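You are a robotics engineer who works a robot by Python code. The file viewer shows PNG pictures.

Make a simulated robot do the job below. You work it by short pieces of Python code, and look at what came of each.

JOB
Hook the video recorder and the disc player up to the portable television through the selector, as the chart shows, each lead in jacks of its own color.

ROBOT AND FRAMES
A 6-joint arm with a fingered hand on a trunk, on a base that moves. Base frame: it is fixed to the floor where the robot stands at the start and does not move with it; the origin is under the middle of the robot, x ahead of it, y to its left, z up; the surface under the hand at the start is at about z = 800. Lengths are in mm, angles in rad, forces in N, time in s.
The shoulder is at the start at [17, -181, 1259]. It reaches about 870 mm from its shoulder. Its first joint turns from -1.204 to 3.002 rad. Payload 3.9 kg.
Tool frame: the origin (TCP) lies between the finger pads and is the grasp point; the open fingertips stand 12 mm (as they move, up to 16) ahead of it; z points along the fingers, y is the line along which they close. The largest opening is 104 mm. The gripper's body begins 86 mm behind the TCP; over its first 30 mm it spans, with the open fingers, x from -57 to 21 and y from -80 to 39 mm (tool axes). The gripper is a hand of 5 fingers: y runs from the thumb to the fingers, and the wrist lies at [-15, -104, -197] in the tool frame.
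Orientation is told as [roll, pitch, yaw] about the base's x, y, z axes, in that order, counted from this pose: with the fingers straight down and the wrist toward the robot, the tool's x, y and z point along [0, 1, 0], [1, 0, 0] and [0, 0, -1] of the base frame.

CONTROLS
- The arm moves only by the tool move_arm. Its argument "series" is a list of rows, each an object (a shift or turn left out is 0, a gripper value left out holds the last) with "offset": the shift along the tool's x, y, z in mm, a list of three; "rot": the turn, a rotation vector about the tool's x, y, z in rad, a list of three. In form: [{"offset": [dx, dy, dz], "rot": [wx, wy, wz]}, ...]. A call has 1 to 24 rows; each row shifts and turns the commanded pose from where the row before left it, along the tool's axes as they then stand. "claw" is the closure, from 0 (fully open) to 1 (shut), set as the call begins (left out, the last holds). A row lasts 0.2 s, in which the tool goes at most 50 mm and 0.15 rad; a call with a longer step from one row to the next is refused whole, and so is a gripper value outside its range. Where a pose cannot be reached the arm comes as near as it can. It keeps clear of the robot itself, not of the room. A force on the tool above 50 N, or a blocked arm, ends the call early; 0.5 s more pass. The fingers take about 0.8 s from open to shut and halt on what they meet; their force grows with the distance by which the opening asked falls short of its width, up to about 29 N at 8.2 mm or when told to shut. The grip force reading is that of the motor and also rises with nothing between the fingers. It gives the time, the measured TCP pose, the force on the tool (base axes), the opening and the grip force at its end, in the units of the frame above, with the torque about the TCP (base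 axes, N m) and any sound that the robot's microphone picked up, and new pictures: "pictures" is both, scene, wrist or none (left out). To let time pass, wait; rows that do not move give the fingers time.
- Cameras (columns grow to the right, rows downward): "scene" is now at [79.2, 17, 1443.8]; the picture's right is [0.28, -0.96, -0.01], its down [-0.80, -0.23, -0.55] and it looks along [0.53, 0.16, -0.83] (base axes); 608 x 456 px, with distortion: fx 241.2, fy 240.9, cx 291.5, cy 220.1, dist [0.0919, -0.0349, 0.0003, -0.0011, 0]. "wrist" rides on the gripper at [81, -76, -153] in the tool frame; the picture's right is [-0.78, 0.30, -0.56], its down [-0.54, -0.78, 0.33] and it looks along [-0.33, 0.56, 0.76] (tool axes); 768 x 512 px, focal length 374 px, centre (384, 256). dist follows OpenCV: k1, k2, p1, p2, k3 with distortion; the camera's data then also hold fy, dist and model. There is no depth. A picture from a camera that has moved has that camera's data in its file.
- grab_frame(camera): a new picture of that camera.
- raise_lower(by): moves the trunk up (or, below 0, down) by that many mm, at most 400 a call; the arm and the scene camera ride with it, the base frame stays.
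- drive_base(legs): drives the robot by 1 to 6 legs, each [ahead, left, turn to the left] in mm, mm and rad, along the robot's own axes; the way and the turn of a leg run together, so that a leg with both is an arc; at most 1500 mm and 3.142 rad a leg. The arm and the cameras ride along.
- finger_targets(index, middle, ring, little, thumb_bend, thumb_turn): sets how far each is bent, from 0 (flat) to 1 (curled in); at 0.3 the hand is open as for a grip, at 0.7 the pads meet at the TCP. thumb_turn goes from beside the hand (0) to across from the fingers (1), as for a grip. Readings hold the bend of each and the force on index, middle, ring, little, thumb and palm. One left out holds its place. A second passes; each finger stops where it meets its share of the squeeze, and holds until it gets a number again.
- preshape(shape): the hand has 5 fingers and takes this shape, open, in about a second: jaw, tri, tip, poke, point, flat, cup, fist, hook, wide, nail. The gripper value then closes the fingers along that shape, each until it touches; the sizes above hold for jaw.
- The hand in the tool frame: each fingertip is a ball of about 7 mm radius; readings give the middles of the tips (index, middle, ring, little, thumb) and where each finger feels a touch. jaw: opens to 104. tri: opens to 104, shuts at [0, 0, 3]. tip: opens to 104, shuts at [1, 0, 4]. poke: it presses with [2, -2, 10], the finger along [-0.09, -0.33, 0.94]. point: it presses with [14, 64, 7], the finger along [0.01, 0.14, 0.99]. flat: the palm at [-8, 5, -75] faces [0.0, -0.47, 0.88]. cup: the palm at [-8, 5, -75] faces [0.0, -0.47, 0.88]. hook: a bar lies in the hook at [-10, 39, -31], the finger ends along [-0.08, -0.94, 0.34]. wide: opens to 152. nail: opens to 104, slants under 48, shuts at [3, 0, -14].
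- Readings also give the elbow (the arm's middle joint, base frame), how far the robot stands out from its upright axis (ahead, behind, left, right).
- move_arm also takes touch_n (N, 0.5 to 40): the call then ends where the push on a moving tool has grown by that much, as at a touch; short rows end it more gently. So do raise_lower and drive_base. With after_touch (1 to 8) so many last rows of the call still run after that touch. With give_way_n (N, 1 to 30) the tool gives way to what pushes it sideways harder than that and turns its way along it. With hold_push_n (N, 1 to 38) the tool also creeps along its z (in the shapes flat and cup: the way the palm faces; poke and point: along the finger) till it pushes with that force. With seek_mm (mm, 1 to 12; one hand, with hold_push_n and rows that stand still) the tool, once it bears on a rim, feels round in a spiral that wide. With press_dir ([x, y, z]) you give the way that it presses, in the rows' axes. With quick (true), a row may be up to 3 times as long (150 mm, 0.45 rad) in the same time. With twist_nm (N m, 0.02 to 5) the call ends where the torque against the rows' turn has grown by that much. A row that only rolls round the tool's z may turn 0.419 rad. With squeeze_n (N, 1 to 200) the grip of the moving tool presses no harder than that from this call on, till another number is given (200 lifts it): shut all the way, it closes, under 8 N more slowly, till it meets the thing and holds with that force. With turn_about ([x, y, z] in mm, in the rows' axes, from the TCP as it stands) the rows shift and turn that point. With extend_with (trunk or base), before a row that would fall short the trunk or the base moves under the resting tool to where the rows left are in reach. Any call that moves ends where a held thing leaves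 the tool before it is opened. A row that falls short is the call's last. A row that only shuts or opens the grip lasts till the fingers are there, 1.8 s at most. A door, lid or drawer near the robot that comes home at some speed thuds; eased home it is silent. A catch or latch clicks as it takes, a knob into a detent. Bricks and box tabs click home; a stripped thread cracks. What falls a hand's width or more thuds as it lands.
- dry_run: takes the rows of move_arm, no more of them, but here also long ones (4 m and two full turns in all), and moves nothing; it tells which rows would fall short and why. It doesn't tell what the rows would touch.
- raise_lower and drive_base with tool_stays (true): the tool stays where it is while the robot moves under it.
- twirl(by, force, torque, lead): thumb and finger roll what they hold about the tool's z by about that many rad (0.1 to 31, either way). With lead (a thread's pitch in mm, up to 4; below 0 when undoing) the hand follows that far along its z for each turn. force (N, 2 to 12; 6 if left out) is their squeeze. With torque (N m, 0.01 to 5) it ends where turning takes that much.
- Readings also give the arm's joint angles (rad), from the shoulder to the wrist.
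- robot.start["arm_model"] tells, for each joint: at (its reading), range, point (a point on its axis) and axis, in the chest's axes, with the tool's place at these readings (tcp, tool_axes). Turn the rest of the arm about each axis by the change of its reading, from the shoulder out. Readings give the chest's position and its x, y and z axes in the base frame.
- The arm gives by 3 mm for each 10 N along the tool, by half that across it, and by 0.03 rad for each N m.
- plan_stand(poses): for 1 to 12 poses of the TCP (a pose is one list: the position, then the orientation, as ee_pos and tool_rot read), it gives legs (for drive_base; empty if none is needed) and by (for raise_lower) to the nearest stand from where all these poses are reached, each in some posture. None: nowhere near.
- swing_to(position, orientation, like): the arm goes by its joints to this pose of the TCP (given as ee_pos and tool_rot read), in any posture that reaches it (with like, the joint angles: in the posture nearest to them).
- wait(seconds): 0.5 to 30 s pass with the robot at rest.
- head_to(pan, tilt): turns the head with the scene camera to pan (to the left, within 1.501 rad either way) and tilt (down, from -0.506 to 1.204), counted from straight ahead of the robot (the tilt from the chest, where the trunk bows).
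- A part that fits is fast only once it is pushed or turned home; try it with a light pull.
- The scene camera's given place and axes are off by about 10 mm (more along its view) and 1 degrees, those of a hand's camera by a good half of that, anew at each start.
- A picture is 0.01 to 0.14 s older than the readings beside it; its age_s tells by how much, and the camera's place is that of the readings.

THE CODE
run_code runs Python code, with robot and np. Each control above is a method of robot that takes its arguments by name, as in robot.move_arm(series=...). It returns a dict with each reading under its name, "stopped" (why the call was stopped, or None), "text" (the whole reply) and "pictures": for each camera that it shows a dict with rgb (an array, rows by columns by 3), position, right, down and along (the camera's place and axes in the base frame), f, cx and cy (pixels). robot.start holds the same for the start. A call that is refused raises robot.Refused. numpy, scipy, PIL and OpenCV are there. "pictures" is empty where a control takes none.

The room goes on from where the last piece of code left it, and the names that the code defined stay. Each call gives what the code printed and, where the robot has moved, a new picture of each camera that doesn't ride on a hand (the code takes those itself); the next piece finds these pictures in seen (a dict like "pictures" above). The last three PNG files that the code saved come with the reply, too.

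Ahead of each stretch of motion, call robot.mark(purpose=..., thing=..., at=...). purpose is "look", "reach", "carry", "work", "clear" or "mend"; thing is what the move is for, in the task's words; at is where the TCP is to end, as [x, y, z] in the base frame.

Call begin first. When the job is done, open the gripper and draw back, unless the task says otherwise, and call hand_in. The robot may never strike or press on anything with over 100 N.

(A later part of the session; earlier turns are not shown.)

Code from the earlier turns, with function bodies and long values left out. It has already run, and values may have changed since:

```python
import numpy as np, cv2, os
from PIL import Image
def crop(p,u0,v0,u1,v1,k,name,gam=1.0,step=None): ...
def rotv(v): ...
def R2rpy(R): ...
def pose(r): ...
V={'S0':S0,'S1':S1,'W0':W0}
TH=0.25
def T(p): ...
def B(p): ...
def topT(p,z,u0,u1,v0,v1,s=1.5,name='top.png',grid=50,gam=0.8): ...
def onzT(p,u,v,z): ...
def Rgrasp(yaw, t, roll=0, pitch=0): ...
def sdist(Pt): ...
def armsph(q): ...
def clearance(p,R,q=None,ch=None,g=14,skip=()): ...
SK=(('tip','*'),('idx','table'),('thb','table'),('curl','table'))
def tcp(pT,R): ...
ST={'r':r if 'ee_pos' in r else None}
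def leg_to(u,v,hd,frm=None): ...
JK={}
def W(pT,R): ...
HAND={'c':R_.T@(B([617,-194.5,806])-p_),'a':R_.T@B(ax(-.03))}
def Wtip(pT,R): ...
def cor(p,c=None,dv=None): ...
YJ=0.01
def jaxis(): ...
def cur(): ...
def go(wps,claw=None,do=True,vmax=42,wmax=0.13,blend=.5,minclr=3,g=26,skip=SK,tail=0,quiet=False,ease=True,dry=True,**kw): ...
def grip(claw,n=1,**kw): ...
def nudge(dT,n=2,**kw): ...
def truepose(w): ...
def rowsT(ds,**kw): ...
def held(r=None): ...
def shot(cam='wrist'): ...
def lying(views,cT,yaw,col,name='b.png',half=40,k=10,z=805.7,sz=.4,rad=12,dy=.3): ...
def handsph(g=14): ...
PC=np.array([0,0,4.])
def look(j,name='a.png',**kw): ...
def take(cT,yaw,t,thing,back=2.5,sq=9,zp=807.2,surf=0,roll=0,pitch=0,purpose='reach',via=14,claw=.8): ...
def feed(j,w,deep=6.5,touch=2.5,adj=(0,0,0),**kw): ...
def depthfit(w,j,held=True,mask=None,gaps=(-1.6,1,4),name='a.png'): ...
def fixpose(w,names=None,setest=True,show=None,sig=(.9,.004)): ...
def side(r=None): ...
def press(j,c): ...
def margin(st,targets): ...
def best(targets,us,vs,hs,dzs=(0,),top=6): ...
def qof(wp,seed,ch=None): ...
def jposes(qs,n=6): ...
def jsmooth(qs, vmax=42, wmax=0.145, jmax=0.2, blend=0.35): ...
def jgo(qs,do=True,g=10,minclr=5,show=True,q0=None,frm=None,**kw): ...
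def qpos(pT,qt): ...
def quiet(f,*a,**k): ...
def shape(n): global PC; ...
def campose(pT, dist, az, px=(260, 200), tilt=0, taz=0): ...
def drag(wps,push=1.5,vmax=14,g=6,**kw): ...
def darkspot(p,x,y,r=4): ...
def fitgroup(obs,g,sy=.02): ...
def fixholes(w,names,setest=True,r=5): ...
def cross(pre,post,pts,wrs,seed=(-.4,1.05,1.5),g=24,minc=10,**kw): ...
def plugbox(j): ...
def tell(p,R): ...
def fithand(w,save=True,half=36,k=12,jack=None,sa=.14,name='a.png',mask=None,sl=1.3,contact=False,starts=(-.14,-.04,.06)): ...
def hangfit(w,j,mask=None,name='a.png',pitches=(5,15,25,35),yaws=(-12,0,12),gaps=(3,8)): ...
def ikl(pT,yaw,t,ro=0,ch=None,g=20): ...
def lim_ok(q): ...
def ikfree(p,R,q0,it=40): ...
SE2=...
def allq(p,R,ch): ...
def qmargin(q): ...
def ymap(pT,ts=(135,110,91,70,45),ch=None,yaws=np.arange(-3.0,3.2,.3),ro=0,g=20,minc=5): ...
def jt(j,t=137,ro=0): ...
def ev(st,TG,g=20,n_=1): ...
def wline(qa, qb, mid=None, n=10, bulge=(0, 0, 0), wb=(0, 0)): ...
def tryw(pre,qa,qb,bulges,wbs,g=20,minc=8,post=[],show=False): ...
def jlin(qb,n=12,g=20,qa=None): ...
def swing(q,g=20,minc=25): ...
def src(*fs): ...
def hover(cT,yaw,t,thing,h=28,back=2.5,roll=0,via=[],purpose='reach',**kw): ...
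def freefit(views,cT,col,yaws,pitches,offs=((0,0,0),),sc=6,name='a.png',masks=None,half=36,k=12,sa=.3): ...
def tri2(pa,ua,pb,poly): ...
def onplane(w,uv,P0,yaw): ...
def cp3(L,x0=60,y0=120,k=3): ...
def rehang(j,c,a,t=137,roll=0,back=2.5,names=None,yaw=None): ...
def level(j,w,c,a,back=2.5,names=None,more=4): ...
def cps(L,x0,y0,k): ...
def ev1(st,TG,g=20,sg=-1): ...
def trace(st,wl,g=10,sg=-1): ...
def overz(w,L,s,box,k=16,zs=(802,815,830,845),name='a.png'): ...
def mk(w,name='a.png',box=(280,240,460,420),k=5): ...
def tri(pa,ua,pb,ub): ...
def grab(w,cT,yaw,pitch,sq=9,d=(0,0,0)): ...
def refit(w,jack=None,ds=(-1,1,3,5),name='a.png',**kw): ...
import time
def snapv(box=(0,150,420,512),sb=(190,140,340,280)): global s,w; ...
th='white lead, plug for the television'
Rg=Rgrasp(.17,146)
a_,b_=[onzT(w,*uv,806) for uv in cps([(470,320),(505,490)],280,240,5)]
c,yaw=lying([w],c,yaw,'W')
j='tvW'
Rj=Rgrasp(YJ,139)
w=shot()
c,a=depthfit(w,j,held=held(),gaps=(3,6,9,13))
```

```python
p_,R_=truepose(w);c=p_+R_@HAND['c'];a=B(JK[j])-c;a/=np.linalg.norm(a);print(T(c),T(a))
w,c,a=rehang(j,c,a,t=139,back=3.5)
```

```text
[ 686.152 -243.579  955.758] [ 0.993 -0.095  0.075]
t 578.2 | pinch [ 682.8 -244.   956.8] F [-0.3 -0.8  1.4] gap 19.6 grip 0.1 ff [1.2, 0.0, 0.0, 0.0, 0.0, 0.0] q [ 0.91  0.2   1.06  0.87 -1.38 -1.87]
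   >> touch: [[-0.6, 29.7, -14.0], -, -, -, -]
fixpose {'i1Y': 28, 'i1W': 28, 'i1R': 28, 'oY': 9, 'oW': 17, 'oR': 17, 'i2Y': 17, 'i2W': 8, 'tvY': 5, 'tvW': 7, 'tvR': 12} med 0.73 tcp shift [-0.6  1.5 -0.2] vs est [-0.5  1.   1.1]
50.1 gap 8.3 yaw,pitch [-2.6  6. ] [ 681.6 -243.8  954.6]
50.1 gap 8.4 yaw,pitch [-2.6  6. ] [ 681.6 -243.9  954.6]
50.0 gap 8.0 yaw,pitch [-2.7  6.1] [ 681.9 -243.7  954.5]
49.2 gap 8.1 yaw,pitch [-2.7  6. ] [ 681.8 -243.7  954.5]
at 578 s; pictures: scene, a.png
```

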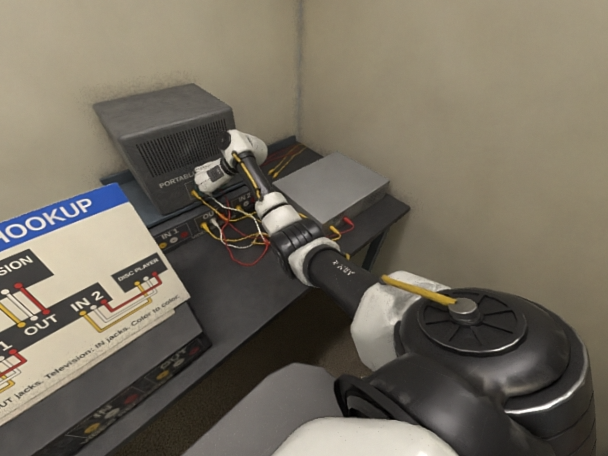

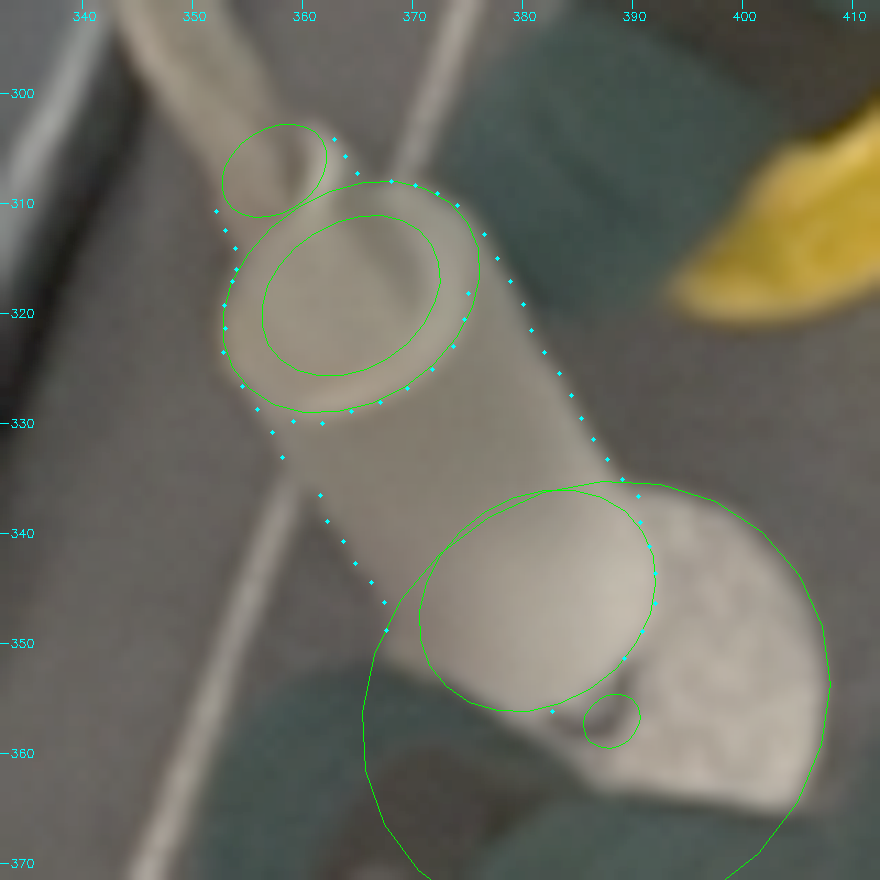

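```python
def closeon(w,c,back=3.5):
    p,R=truepose(w);d=T(c)-back*jaxis()+[0,0,.3]+T(R@[0,1.,0])-T(p+R@PC)
    if np.linalg.norm(d)>1.2: rowsT([d],**({'claw':.86} if ST.get('tight') else {}))
    grip(1.0,n=2,squeeze_n=9);assert held()
ST['tight']=True
w,c,a=level(j,w,c,a,back=4.5)
```

```text
t 578.9 | pinch [ 680.2 -244.6  952.5] F [ 0.8 -0.8 -1.2] gap 15.1 grip 6.1 ff [4.9, 0.1, 0.0, 0.0, 4.8, 0.0] q [ 0.89  0.2   1.09  0.87 -1.38 -1.86]
   >> touch: [[0.3, 4.8, 2.4], -, -, -, [-0.4, -6.7, 1.0]]
t 579.9 | pinch [ 680.1 -245.1  952.6] F [-0.3 -0.2  0.3] gap 11.2 grip 8.4 ff [6.7, 0.0, 0.0, 0.0, 7.0, 0.0] q [ 0.89  0.2   1.09  0.87 -1.38 -1.86]
   >> touch: [[0.3, 5.7, 1.9], -, -, -, [-1.0, -5.9, 1.4]]
t 581.3 | pinch [ 681.8 -245.1  954.5] F [ 1.3  0.3 -0.5] gap 11.2 grip 9.1 ff [6.8, 0.0, 0.0, 0.0, 6.5, 0.0] q [ 0.9   0.2   1.08  0.87 -1.38 -1.86]
   >> touch: [[1.3, 4.9, 1.3], -, -, -, [0.3, -6.0, 1.4]]
   >> stopped in row 4: the force on the tool changed by as much as was asked; the commanded pose now lies on the row's line, as far along as the tool got
fixpose {'i1Y': 28, 'i1W': 28, 'i1R': 28, 'oW': 20, 'oR': 19, 'i2Y': 19, 'i2W': 9, 'tvY': 4, 'tvW': 5, 'tvR': 11} med 0.73 tcp shift [-1.1  0.9 -0.1] vs est [-1.1  0.9 -0.1]
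tvW gap 4.2 yaw,pitch [-0.1  0.2] centre [ 685.5 -245.1  957. ] pinch [ 680.7 -244.3  954.4] out,ahead (-2.6, 4.8) y -0.9 n 36 rear px [376.3 325.9]
at 581 s; pictures: scene, a.png
```

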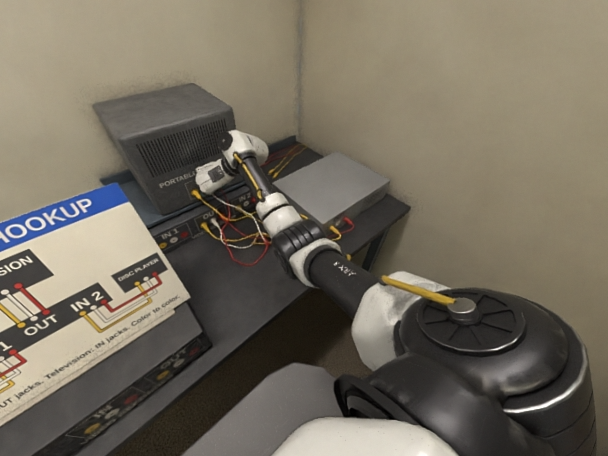

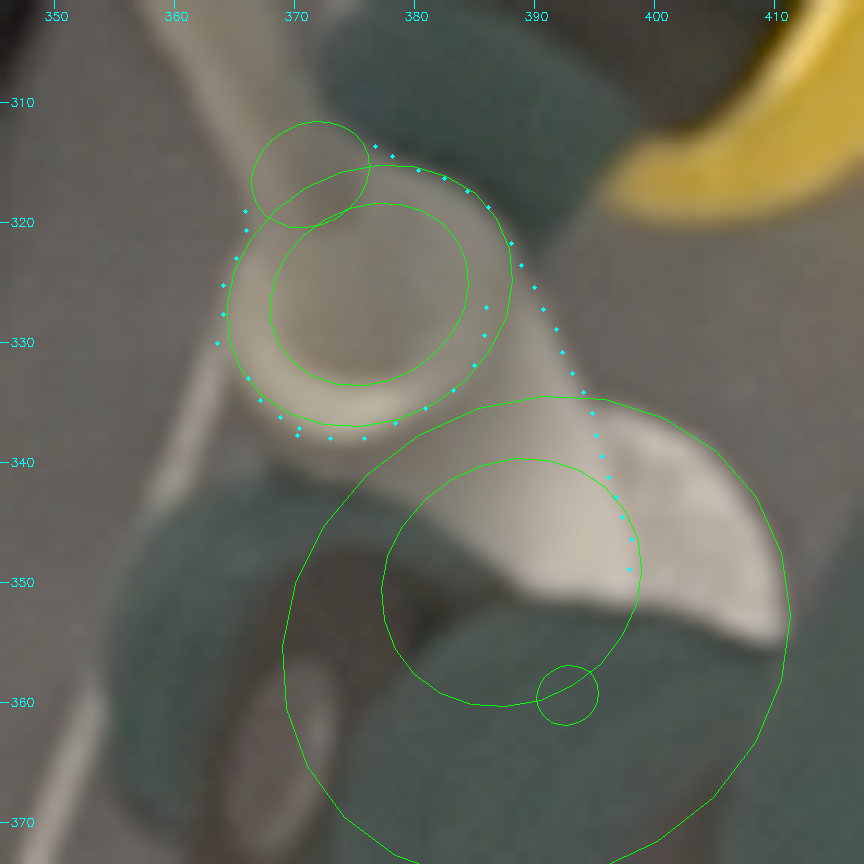

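```python
ok=press(j,c-B(1*jaxis()))
w=shot();fixpose(w);c,a=depthfit(w,j,held=held())
```

```text
t 582.6 | pinch [ 685.4 -245.1  954.5] F [-10.4   2.2  -1.4] gap 10.4 grip 12.6 ff [12.6, 0.0, 0.0, 0.0, 9.6, 0.0] q [ 0.94  0.2   1.    0.87 -1.37 -1.89]
   >> touch: [[0.9, 4.7, 3.2], -, -, -, [1.1, -5.7, 1.5]]
t 583.8 | pinch [ 689.9 -243.9  954.7] F [-7.3  1.  -0.1] gap 10.3 grip 12.5 ff [11.9, 0.0, 0.0, 0.1, 9.9, 0.1] q [ 0.95  0.19  0.98  0.87 -1.36 -1.9 ]
   >> touch: [[0.5, 5.3, 2.7], -, -, -, [1.0, -6.0, 1.3]]
   >> heard: snap
SNAP 7.3
fixpose {'i1Y': 28, 'i1W': 28, 'i1R': 28, 'oY': 4, 'oW': 18, 'oR': 18, 'i2Y': 17, 'i2W': 9, 'tvY': 3, 'tvW': 6, 'tvR': 10} med 0.51 tcp shift [-0.1  0.6 -0.3] vs est [-3.3 -0.3  0.9]
tvW gap -2.3 yaw,pitch [-3.9  3.3] centre [ 692.1 -244.4  956.4] pinch [ 689.8 -243.3  954.3] out,ahead (-1.9, 2.5) y -1.1 n 31 rear px [374.2 323.9]
at 584 s; pictures: scene, a.png
```

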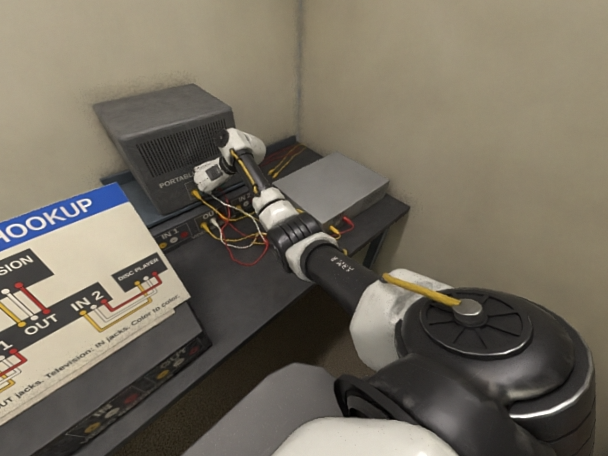

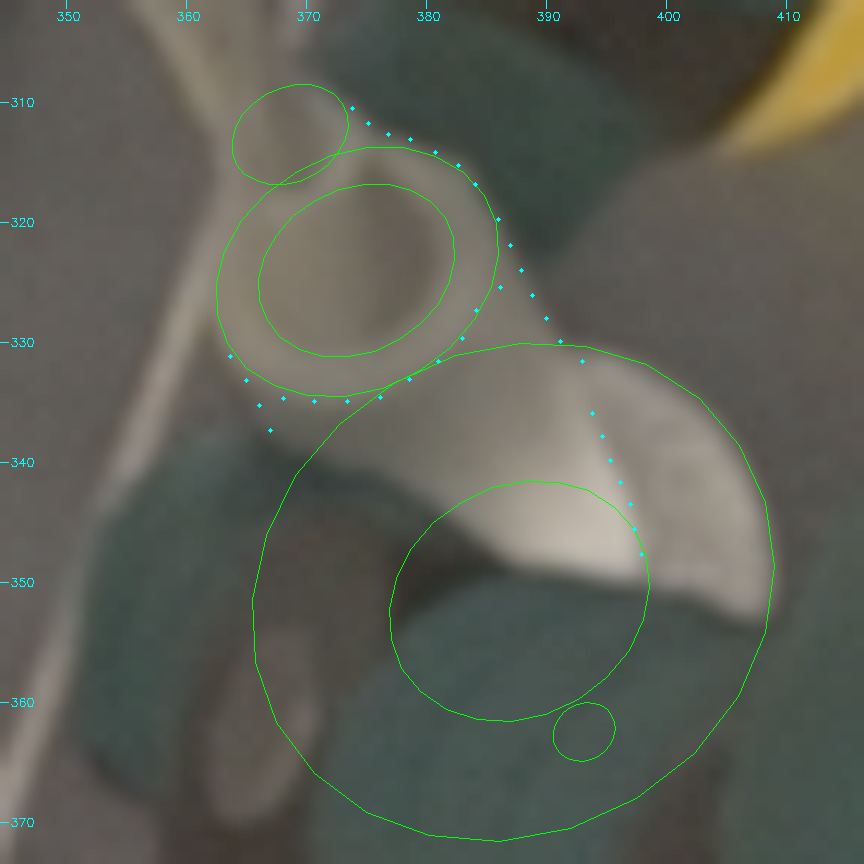

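```python
def pull_release(thing,want=3.5,claw=.8):
    f=-T(ST['r']['force'])@jaxis();d=(f+want)/1.4
    robot.mark(purpose='work',thing=thing+', light pull',at=(pose(ST['r'])[0]-B(2*jaxis())).tolist())
    r=nudge(-d*jaxis(),3);f=T(r['force'])@jaxis();print('PULL',round(f,1))
    assert f>1.5 and held()
    ST['est']=pose(r)
    robot.mark(purpose='clear',thing=thing,at=(cur()[0]+B([-20,0,40])).tolist())
    return grip(claw)
pull_release(th,claw=.82);plugbox(j)
go([W([676,-245,990],Rj),W([600,-262,1030],Rj)],g=18,minclr=0)
snapv((0,0,560,512),(160,150,340,300))
```

```text
t 585.0 | pinch [ 686.4 -244.   954.4] F [ 4.4  0.8 -2.7] gap 8.7 grip 12.5 ff [9.5, 0.1, 0.0, 0.0, 9.4, 0.1] q [ 0.92  0.2   1.03  0.88 -1.37 -1.89]
   >> touch: [[1.2, 6.3, 3.4], -, -, -, [-0.5, -6.4, 0.9]]
PULL 4.5
t 587.1 | pinch [ 686.1 -244.   954.2] F [-0.8 -0.3  0.5] gap 17.9 grip 0.1 ff [1.2, 0.0, 0.1, 0.0, 0.4, 0.0] q [ 0.93  0.2   1.02  0.88 -1.37 -1.89]
   >> touch: [[1.4, 30.1, -13.0], -, -, -, [3.0, -28.6, -6.5]]
rows 5 ik err 0.0 jump 0.2 q end [ 0.71  0.36  0.    1.63  1.02 -1.59 -1.55] [(11.0, 'idx', 'p_tvY', 0), (14.0, 'curl', 'tv', 0), (16.0, 'thb', 'p_tvR', 0), (39.0, 'idx', 'p_tvW', 1)]
t 588.6 | pinch [ 597.9 -262.8 1030.9] F [-0.3  0.5 -0.9] gap 20.0 grip 0.0 ff [0.0, 0.1, 0.0, 0.0, 0.0, 0.0] q [ 0.71  0.35  1.65  1.01 -1.6  -1.55]
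at 589 s; pictures: scene, a.png, b.png
```

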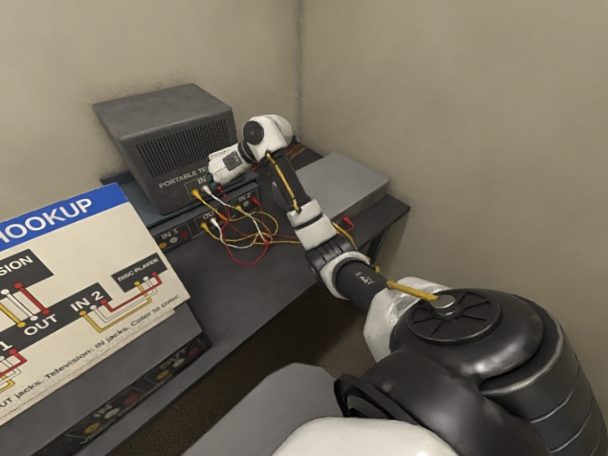

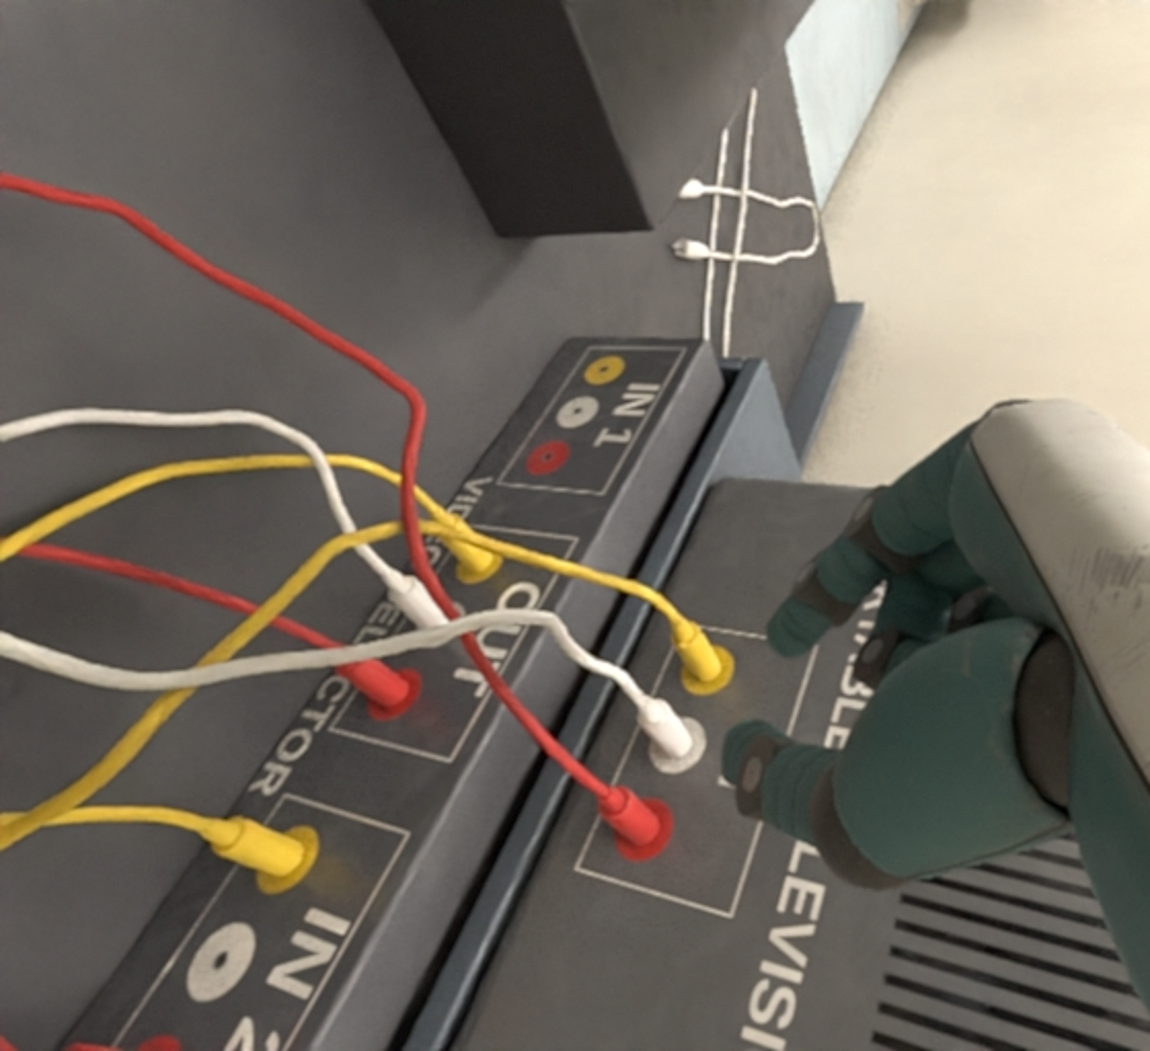

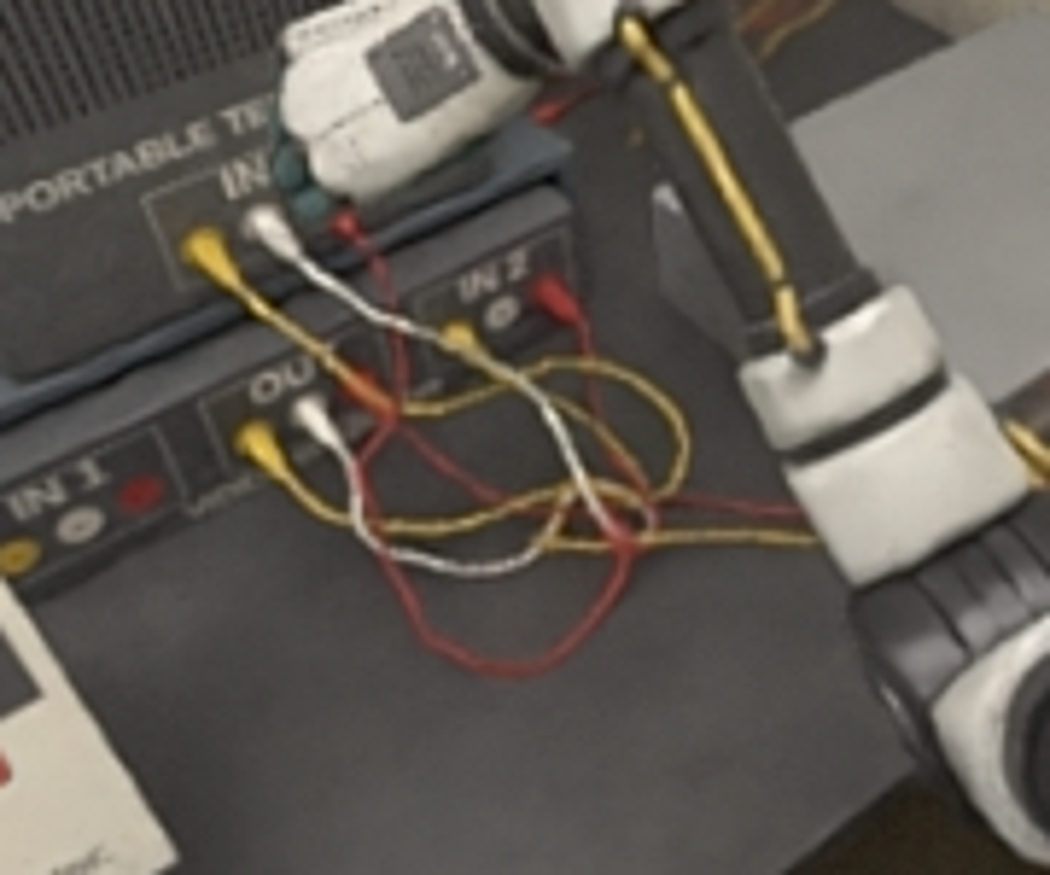

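```python
for n,p in V.items():
    if n[0]=='S' or n[0]=='s':
        al=T(p['along']);print(n,T(p['position']).round(0),np.round([np.arctan2(al[1],al[0]),np.arcsin(al[2])],2),end=' | ')
print()
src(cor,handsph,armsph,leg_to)
s=shot('scene')
topT(s,803,650,980,-900,-430,s=2.4,name='a.png')
```

```text
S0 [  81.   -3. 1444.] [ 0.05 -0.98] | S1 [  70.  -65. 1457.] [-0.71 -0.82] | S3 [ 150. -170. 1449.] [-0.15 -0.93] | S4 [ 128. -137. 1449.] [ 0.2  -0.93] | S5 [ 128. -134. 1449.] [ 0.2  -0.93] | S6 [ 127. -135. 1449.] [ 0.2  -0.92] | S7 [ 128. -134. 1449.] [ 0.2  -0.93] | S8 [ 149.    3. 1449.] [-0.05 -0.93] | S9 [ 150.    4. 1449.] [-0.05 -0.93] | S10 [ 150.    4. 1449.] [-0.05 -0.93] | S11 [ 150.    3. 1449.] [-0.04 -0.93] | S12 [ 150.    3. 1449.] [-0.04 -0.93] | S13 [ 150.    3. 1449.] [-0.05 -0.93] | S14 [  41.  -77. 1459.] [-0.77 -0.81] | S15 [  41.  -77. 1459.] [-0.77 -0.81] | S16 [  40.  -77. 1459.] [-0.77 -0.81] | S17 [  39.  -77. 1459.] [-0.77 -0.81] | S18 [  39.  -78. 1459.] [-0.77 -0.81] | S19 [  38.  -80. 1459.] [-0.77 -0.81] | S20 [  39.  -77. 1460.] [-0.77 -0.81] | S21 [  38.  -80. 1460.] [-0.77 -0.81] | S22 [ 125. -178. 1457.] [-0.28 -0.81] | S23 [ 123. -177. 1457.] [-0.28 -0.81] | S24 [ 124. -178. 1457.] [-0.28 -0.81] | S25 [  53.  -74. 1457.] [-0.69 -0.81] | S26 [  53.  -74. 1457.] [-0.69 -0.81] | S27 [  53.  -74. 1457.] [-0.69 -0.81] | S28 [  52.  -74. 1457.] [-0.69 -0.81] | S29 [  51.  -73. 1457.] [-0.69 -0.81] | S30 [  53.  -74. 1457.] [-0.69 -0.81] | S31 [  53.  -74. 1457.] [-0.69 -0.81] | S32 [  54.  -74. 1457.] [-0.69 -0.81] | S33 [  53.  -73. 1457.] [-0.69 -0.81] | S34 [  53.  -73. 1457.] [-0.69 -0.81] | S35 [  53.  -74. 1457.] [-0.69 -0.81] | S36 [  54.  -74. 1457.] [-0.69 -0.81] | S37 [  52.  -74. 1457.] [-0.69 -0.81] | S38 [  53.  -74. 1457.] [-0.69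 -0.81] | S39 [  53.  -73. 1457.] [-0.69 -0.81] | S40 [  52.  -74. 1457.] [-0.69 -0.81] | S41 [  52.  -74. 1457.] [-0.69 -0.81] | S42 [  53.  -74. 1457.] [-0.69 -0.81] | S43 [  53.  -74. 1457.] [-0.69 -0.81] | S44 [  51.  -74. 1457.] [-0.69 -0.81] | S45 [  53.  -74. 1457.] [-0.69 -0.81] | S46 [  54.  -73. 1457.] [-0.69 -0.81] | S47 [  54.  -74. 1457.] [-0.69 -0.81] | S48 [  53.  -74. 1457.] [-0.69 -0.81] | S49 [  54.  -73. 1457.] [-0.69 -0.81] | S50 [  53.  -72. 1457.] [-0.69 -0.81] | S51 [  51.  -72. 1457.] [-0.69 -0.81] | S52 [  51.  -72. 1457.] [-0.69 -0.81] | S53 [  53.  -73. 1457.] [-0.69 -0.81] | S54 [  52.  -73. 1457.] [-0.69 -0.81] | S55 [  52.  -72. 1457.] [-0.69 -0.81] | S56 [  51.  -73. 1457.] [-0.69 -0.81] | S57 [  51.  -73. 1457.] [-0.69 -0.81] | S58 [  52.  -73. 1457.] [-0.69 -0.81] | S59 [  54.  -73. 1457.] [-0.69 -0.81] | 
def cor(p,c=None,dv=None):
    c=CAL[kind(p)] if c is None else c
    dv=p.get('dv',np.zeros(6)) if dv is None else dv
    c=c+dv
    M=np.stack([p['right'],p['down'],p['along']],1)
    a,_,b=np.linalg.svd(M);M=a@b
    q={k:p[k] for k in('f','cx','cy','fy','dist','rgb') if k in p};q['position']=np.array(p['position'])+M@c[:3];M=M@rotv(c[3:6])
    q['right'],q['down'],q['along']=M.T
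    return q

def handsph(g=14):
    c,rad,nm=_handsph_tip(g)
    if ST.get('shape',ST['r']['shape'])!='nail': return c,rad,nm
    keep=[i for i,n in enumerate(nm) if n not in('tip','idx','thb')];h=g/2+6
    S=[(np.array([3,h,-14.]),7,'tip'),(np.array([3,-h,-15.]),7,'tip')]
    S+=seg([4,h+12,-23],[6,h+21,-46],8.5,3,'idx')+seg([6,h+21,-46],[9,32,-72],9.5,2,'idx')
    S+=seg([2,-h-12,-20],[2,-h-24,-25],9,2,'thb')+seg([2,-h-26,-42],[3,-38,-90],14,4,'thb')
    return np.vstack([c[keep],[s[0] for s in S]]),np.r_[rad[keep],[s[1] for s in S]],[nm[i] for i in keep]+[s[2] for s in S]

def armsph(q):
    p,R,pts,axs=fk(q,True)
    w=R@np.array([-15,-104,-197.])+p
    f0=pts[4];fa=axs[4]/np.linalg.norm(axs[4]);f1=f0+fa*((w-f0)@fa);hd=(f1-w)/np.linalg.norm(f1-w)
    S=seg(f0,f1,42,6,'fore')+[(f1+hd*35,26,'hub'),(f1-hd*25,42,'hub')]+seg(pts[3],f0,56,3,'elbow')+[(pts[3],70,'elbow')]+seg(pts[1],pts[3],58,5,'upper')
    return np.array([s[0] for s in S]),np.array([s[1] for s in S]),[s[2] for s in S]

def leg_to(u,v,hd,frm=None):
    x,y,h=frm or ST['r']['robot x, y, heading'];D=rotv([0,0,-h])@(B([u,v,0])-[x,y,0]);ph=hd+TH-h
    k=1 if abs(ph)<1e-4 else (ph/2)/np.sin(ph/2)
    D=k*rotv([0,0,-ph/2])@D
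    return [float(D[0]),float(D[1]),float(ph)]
at 589 s; pictures: a.png
```

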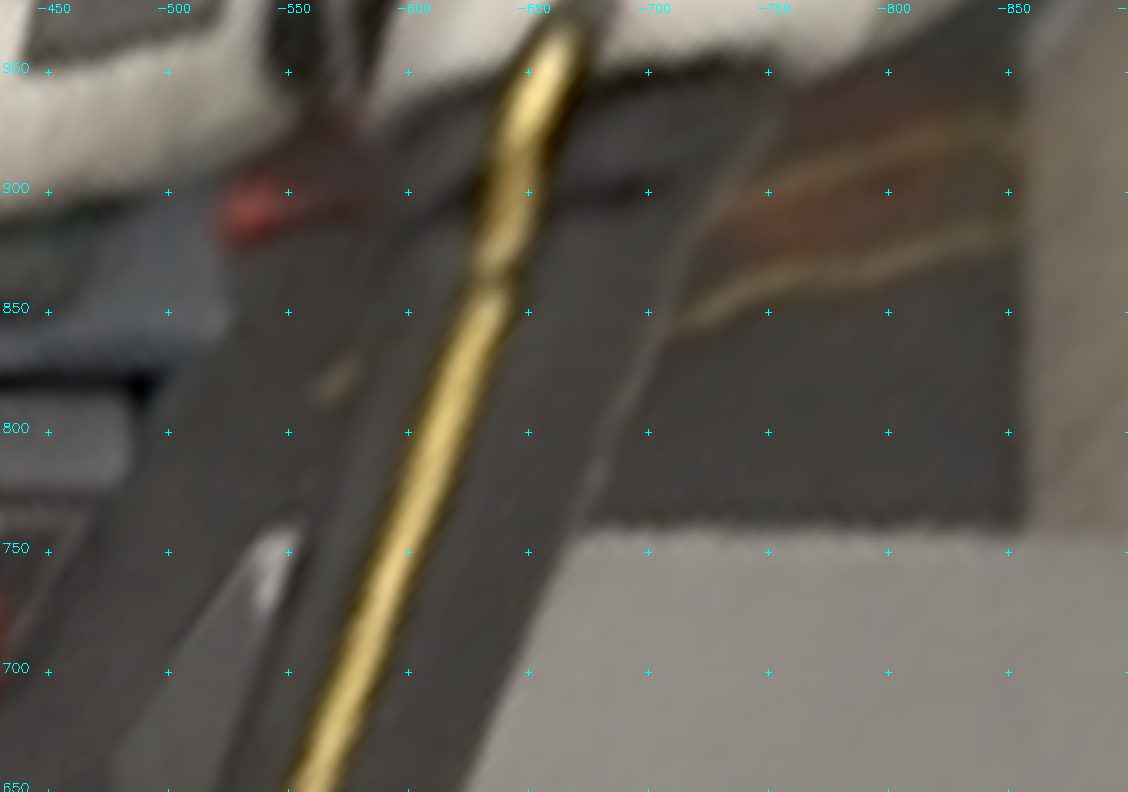

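```python
ims=[topT(V[n],803,700,980,-900,-450,s=2.4,name=None).astype(float) for n in ('S54','S55','S56','S57','S58')]
Image.fromarray(np.median(ims,0).astype(np.uint8)).save('a.png')
topT(V['W196'],803,560,980,-60,440,s=2.2,name='b.png')
Image.fromarray(np.hstack([V['S0']['rgb'],V['S9']['rgb']])).resize((1824,684),Image.BICUBIC).save('c.png')
```

```text
at 589 s; pictures: a.png, b.png, c.png
```

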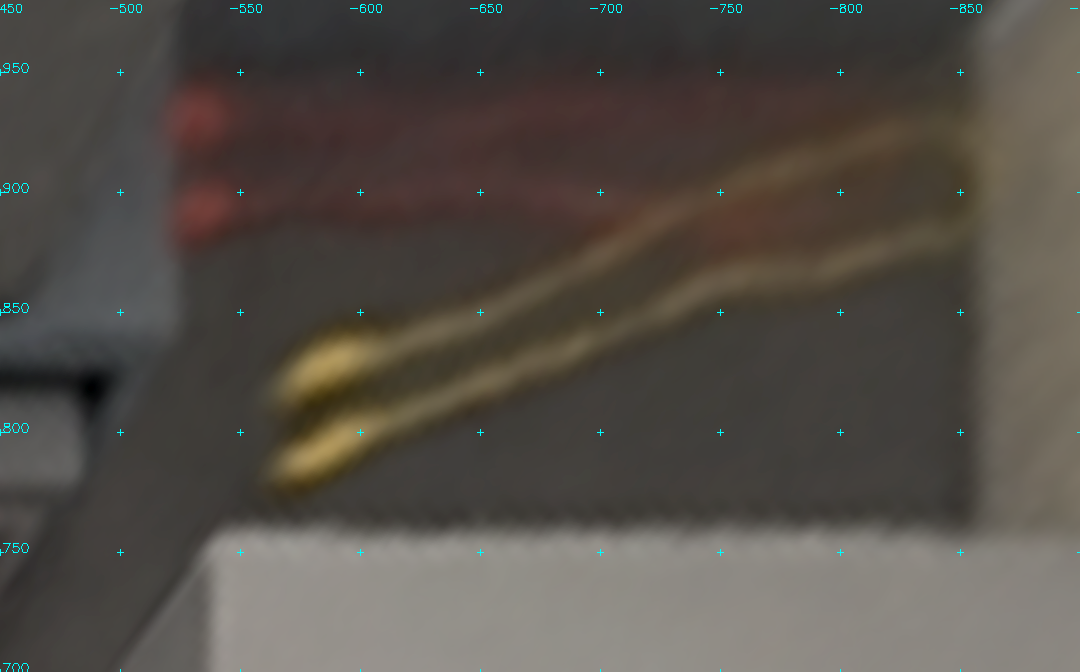

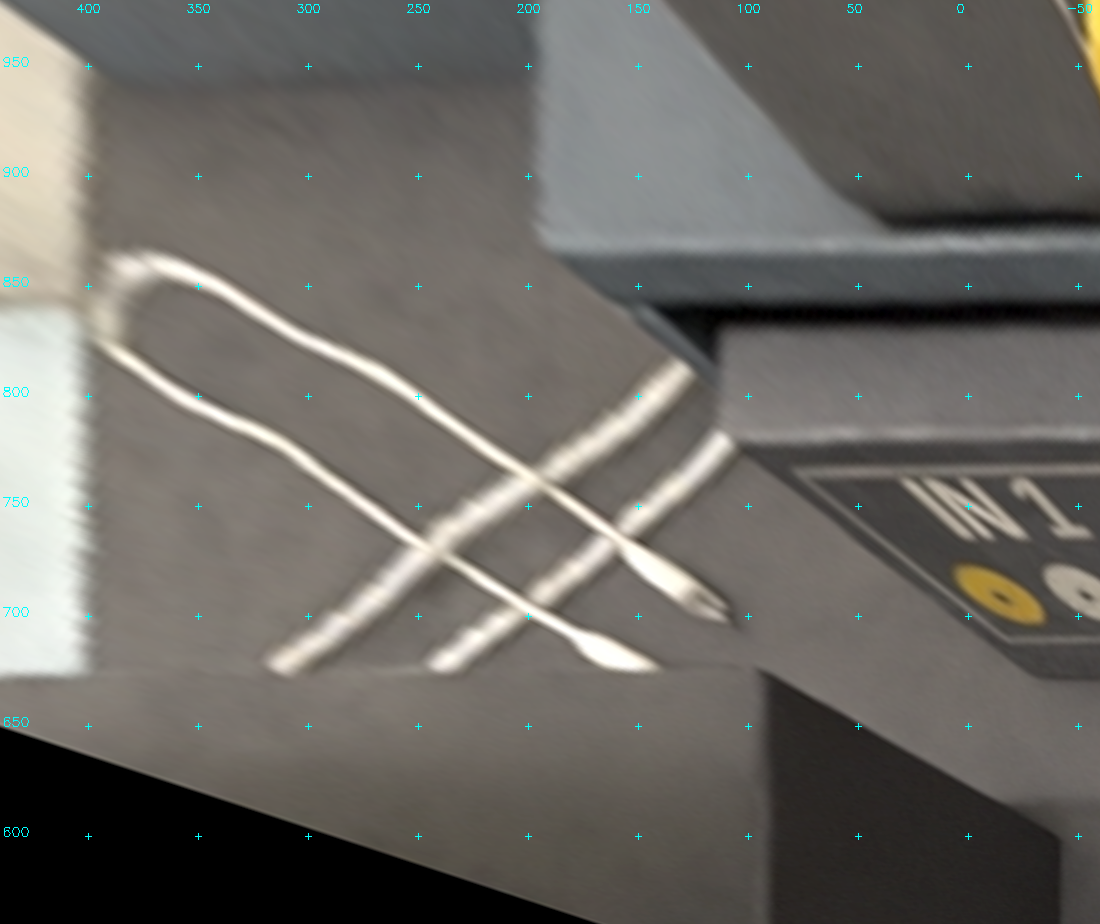

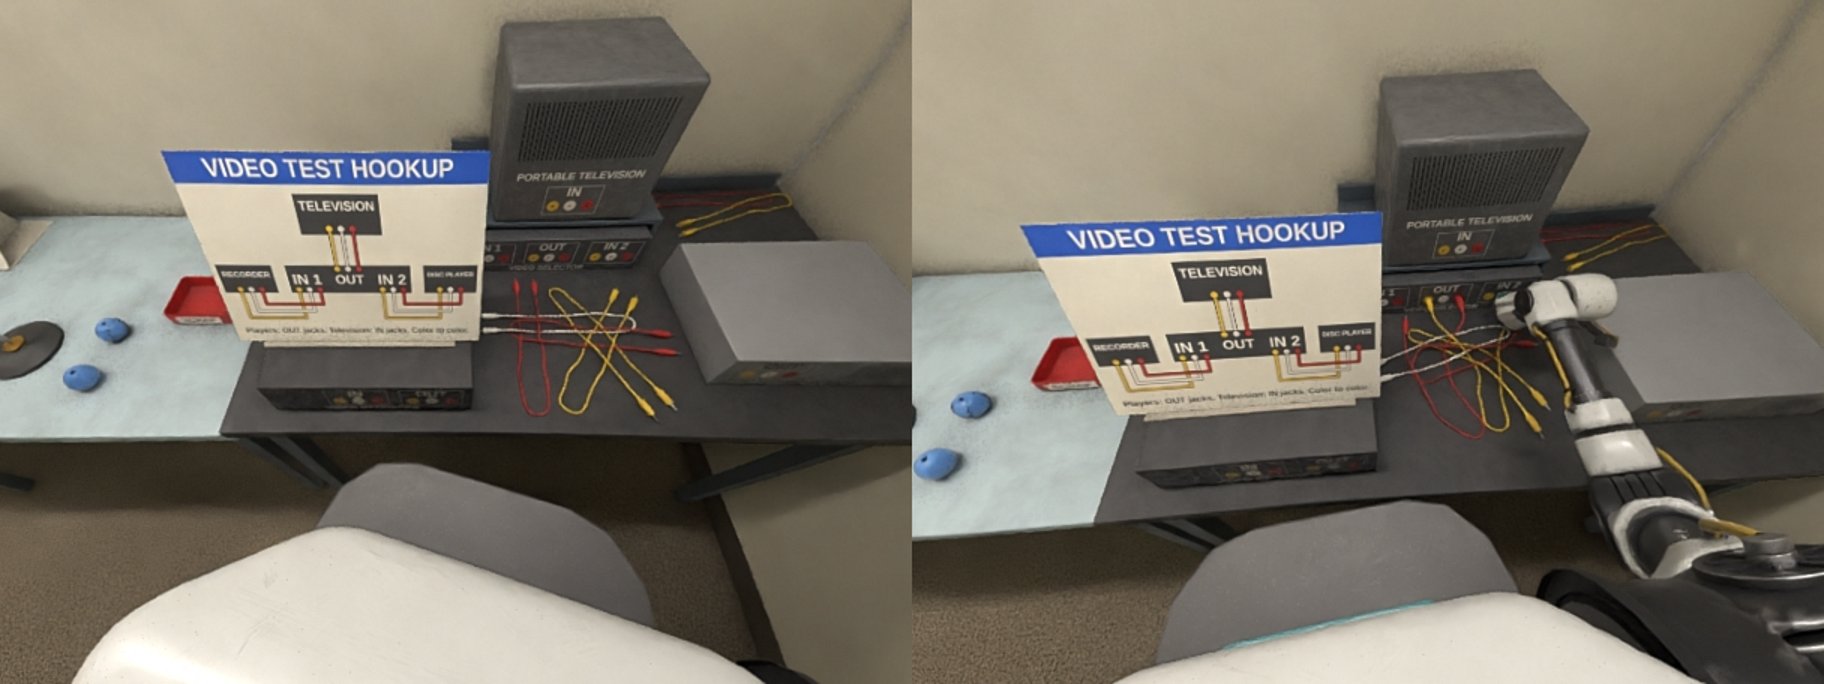

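```python
def pstand(wps):
    r=robot.plan_stand(poses=[list(map(float,p))+list(map(float,R2rpy(R))) for p,R in wps]);print(r['text'][:300].replace('\n',' '))
    legs=r.get('legs')
    if legs:
        x,y,h=ST['r']['robot x, y, heading']
        for a_,l_,t_ in legs:
            k=1 if abs(t_)<1e-6 else np.sin(t_/2)/(t_/2);d=rotv([0,0,h+t_/2])@[a_*k,l_*k,0];x+=d[0];y+=d[1];h+=t_
        print('  ->',T([x,y,0])[:2].round(0),round(h-TH,2),r.get('by'))
pstand([W([868,-780,808],Rgrasp(-1.24,150))])
pstand([W([888,-720,808],Rgrasp(-1.5,150))])
pstand([W([930,-720,830],Rgrasp(-1.5,180))])
pstand([W([885,-530,808],Rgrasp(1.57,135))])
pstand([W([1100,-500,830],Rgrasp(0,135))])
```

```text
legs: [[225.0, -375.0, 0.0]] by: -200.0
  -> [ 198. -389.] -0.01 -200.0
legs: [[225.0, -375.0, 0.0]] by: -200.0
  -> [ 198. -389.] -0.01 -200.0
legs: [[225.0, -450.0, 0.0]] by: -200.0
  -> [ 197. -464.] -0.01 -200.0
legs: None by: None
legs: None by: None
at 589 s; pictures: scene
```

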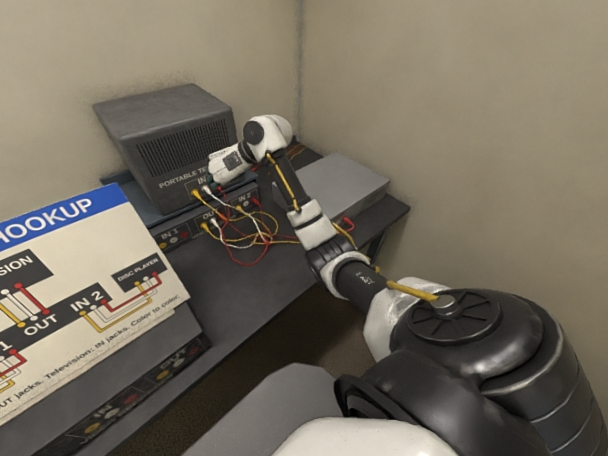

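```python
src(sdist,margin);print(len(SE2),JK['rY'],JK['rR'])
TG={'farY':([862,-770,808],-1.24,150,0),'farR':([888,-720,808],-1.5,150,0),'b1':([560,-120,808],0,137,0),'b2':([420,-130,808],0,137,0),
 'i1Y':jt('i1Y'),'i1R':jt('i1R'),'rY':jt('rY'),'rR':jt('rR')}
t0=time.time()
for st in [(60,-480,.9,0),(60,-480,1.2,0),(60,-480,1.5,0),(60,-400,1.2,-60),(60,-400,1.5,-60),(60,-520,1.5,-100)]: ev(st,TG)
print(time.time()-t0)
```

```text
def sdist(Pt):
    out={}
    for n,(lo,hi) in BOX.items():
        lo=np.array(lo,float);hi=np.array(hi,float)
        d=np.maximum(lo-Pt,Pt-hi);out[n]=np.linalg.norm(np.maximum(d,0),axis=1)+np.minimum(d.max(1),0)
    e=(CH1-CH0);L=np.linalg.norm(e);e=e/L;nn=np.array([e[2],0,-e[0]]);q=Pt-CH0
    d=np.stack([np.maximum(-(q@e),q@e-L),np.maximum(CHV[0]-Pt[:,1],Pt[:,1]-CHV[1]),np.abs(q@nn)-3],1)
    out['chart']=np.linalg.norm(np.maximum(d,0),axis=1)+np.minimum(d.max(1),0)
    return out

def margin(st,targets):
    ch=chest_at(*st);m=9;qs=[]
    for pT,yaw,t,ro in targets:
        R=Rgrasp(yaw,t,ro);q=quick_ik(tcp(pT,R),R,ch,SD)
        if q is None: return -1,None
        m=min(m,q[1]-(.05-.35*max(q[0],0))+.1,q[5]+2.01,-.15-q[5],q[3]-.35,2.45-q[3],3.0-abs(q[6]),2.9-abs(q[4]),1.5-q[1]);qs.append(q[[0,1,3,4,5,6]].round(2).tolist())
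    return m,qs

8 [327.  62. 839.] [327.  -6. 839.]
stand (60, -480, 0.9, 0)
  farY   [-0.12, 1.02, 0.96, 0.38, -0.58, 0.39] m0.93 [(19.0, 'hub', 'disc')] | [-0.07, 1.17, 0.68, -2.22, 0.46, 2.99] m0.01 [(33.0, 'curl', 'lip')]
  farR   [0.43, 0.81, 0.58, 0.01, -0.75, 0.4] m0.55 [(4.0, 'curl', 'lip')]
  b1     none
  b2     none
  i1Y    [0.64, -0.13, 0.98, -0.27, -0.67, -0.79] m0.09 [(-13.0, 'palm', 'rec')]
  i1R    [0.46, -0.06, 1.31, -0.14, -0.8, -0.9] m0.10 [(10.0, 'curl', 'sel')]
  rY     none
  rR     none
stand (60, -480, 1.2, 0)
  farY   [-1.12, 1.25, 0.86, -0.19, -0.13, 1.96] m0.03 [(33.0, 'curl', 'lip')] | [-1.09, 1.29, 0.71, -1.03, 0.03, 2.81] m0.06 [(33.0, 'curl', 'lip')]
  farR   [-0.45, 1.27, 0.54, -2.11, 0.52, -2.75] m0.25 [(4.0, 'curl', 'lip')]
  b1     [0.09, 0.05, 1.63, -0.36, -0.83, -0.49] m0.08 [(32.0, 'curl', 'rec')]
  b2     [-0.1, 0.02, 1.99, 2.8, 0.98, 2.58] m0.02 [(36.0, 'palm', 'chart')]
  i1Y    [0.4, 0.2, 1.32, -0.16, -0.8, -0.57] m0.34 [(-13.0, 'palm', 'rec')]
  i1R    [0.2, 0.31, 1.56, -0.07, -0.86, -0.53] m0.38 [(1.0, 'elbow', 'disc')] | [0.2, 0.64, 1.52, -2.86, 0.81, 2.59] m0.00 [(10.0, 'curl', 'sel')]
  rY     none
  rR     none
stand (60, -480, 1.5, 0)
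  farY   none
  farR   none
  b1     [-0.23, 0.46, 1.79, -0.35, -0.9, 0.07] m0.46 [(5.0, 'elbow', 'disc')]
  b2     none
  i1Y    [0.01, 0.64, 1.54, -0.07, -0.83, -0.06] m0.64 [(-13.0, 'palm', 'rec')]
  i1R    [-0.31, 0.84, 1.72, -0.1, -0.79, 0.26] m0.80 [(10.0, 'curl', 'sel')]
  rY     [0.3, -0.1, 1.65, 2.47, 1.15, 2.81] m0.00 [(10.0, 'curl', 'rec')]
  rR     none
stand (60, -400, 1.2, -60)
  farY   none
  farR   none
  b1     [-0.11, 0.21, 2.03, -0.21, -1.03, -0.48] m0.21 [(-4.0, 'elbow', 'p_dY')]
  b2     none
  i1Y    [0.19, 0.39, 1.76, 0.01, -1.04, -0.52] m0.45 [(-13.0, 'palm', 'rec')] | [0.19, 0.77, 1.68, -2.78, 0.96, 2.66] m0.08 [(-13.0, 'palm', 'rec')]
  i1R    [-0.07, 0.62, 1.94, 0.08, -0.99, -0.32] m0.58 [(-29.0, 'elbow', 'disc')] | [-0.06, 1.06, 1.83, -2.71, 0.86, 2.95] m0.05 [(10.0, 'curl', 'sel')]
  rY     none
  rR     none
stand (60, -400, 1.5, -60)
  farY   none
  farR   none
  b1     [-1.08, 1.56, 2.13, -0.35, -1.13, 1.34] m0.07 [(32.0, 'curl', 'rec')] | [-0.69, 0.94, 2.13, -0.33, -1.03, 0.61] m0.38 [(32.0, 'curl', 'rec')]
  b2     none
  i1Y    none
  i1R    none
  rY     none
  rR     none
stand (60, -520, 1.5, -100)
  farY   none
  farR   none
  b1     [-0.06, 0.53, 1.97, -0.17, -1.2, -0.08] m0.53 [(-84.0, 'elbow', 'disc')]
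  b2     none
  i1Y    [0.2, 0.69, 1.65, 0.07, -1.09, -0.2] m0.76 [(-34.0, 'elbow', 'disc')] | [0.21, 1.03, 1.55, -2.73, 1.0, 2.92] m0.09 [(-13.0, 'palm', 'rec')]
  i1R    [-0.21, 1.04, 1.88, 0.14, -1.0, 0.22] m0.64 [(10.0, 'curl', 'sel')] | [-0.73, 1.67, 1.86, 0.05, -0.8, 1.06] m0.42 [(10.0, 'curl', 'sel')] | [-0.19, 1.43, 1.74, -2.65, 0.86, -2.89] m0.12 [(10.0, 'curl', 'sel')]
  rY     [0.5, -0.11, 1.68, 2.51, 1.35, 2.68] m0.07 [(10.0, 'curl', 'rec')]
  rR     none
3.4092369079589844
at 589 s; pictures: none, as the robot has not moved
```

```python
for j in ('i1Y','i1W','i1R'):
  for t in (137,142):
    row=[]
    for ro in (0,10,20,30,40):
        R=Rgrasp(YJ,t,ro);cl=[clearance(tcp(JK[j]-d*jaxis(),R),R,g=20,skip=SK)[0] for d in (44,25,15)]
        row.append((ro,[(int(c[0]),c[1][:2]+'-'+c[2][:3]) for c in cl]))
    print(j,t,row)
for j in('rY','rW','rR'): JK[j][2]=842
tg=[(np.array([540,-130,808.]),0,137,0),(np.array([420,-130,808.]),0,137,0),(JK['i1Y']-15*jaxis(),YJ,137,25),(JK['i1R']-15*jaxis(),YJ,137,0),(JK['rY']-44*jaxis(),YJ,137,0),(JK['rR']-44*jaxis(),YJ,137,0)]
t0=time.time()
o=best(tg,(-250,-200,-150,-100,-50),(-350,-250,-150,-50,50,150),(0,.3,.6,.9,1.2),dzs=(0,),top=10);print(time.time()-t0)
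```

```text
i1Y 137 [(0, [(-24, 'id-rec'), (-13, 'pa-rec'), (-13, 'pa-rec')]), (10, [(-18, 'id-rec'), (-9, 'pa-rec'), (-9, 'pa-rec')]), (20, [(-11, 'id-rec'), (-6, 'id-rec'), (-3, 'id-rec')]), (30, [(-7, 'id-rec'), (-2, 'id-rec'), (5, 'id-rec')]), (40, [(-1, 'id-rec'), (6, 'id-rec'), (8, 'cu-sel')])]
i1Y 142 [(0, [(-21, 'id-rec'), (-8, 'pa-rec'), (-7, 'pa-rec')]), (10, [(-16, 'id-rec'), (-4, 'pa-rec'), (-4, 'pa-rec')]), (20, [(-9, 'id-rec'), (-3, 'id-rec'), (3, 'cu-sel')]), (30, [(-6, 'id-rec'), (2, 'id-rec'), (3, 'cu-sel')]), (40, [(0, 'id-rec'), (9, 'id-rec'), (3, 'cu-sel')])]
i1W 137 [(0, [(7, 'cu-rec'), (7, 'id-rec'), (7, 'id-rec')]), (10, [(15, 'cu-rec'), (16, 'id-rec'), (9, 'cu-sel')]), (20, [(21, 'id-rec'), (18, 'cu-sel'), (8, 'cu-sel')]), (30, [(26, 'id-rec'), (18, 'cu-sel'), (8, 'cu-sel')]), (40, [(10, 'ca-tab'), (10, 'ca-tab'), (8, 'cu-sel')])]
i1W 142 [(0, [(8, 'id-rec'), (8, 'id-rec'), (5, 'cu-sel')]), (10, [(16, 'id-rec'), (14, 'cu-sel'), (4, 'cu-sel')]), (20, [(22, 'id-rec'), (13, 'cu-sel'), (3, 'cu-sel')]), (30, [(28, 'id-rec'), (13, 'cu-sel'), (3, 'cu-sel')]), (40, [(22, 'ca-tab'), (13, 'cu-sel'), (3, 'cu-sel')])]
i1R 137 [(0, [(36, 'th-p_o'), (19, 'cu-sel'), (10, 'cu-sel')]), (10, [(33, 'th-p_o'), (19, 'cu-sel'), (9, 'cu-sel')]), (20, [(31, 'th-p_o'), (18, 'cu-sel'), (8, 'cu-sel')]), (30, [(27, 'ca-tab'), (14, 'th-p_o'), (8, 'cu-sel')]), (40, [(10, 'ca-tab'), (10, 'ca-tab'), (4, 'th-p_o')])]
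i1R 142 [(0, [(32, 'cu-sel'), (14, 'cu-sel'), (5, 'cu-sel')]), (10, [(32, 'cu-sel'), (13, 'cu-sel'), (4, 'cu-sel')]), (20, [(30, 'th-p_o'), (13, 'cu-sel'), (3, 'cu-sel')]), (30, [(26, 'th-p_o'), (12, 'cu-sel'), (2, 'cu-sel')]), (40, [(22, 'ca-tab'), (7, 'th-p_o'), (2, 'cu-sel')])]
12.838506698608398
at 589 s; pictures: none, as the robot has not moved
```

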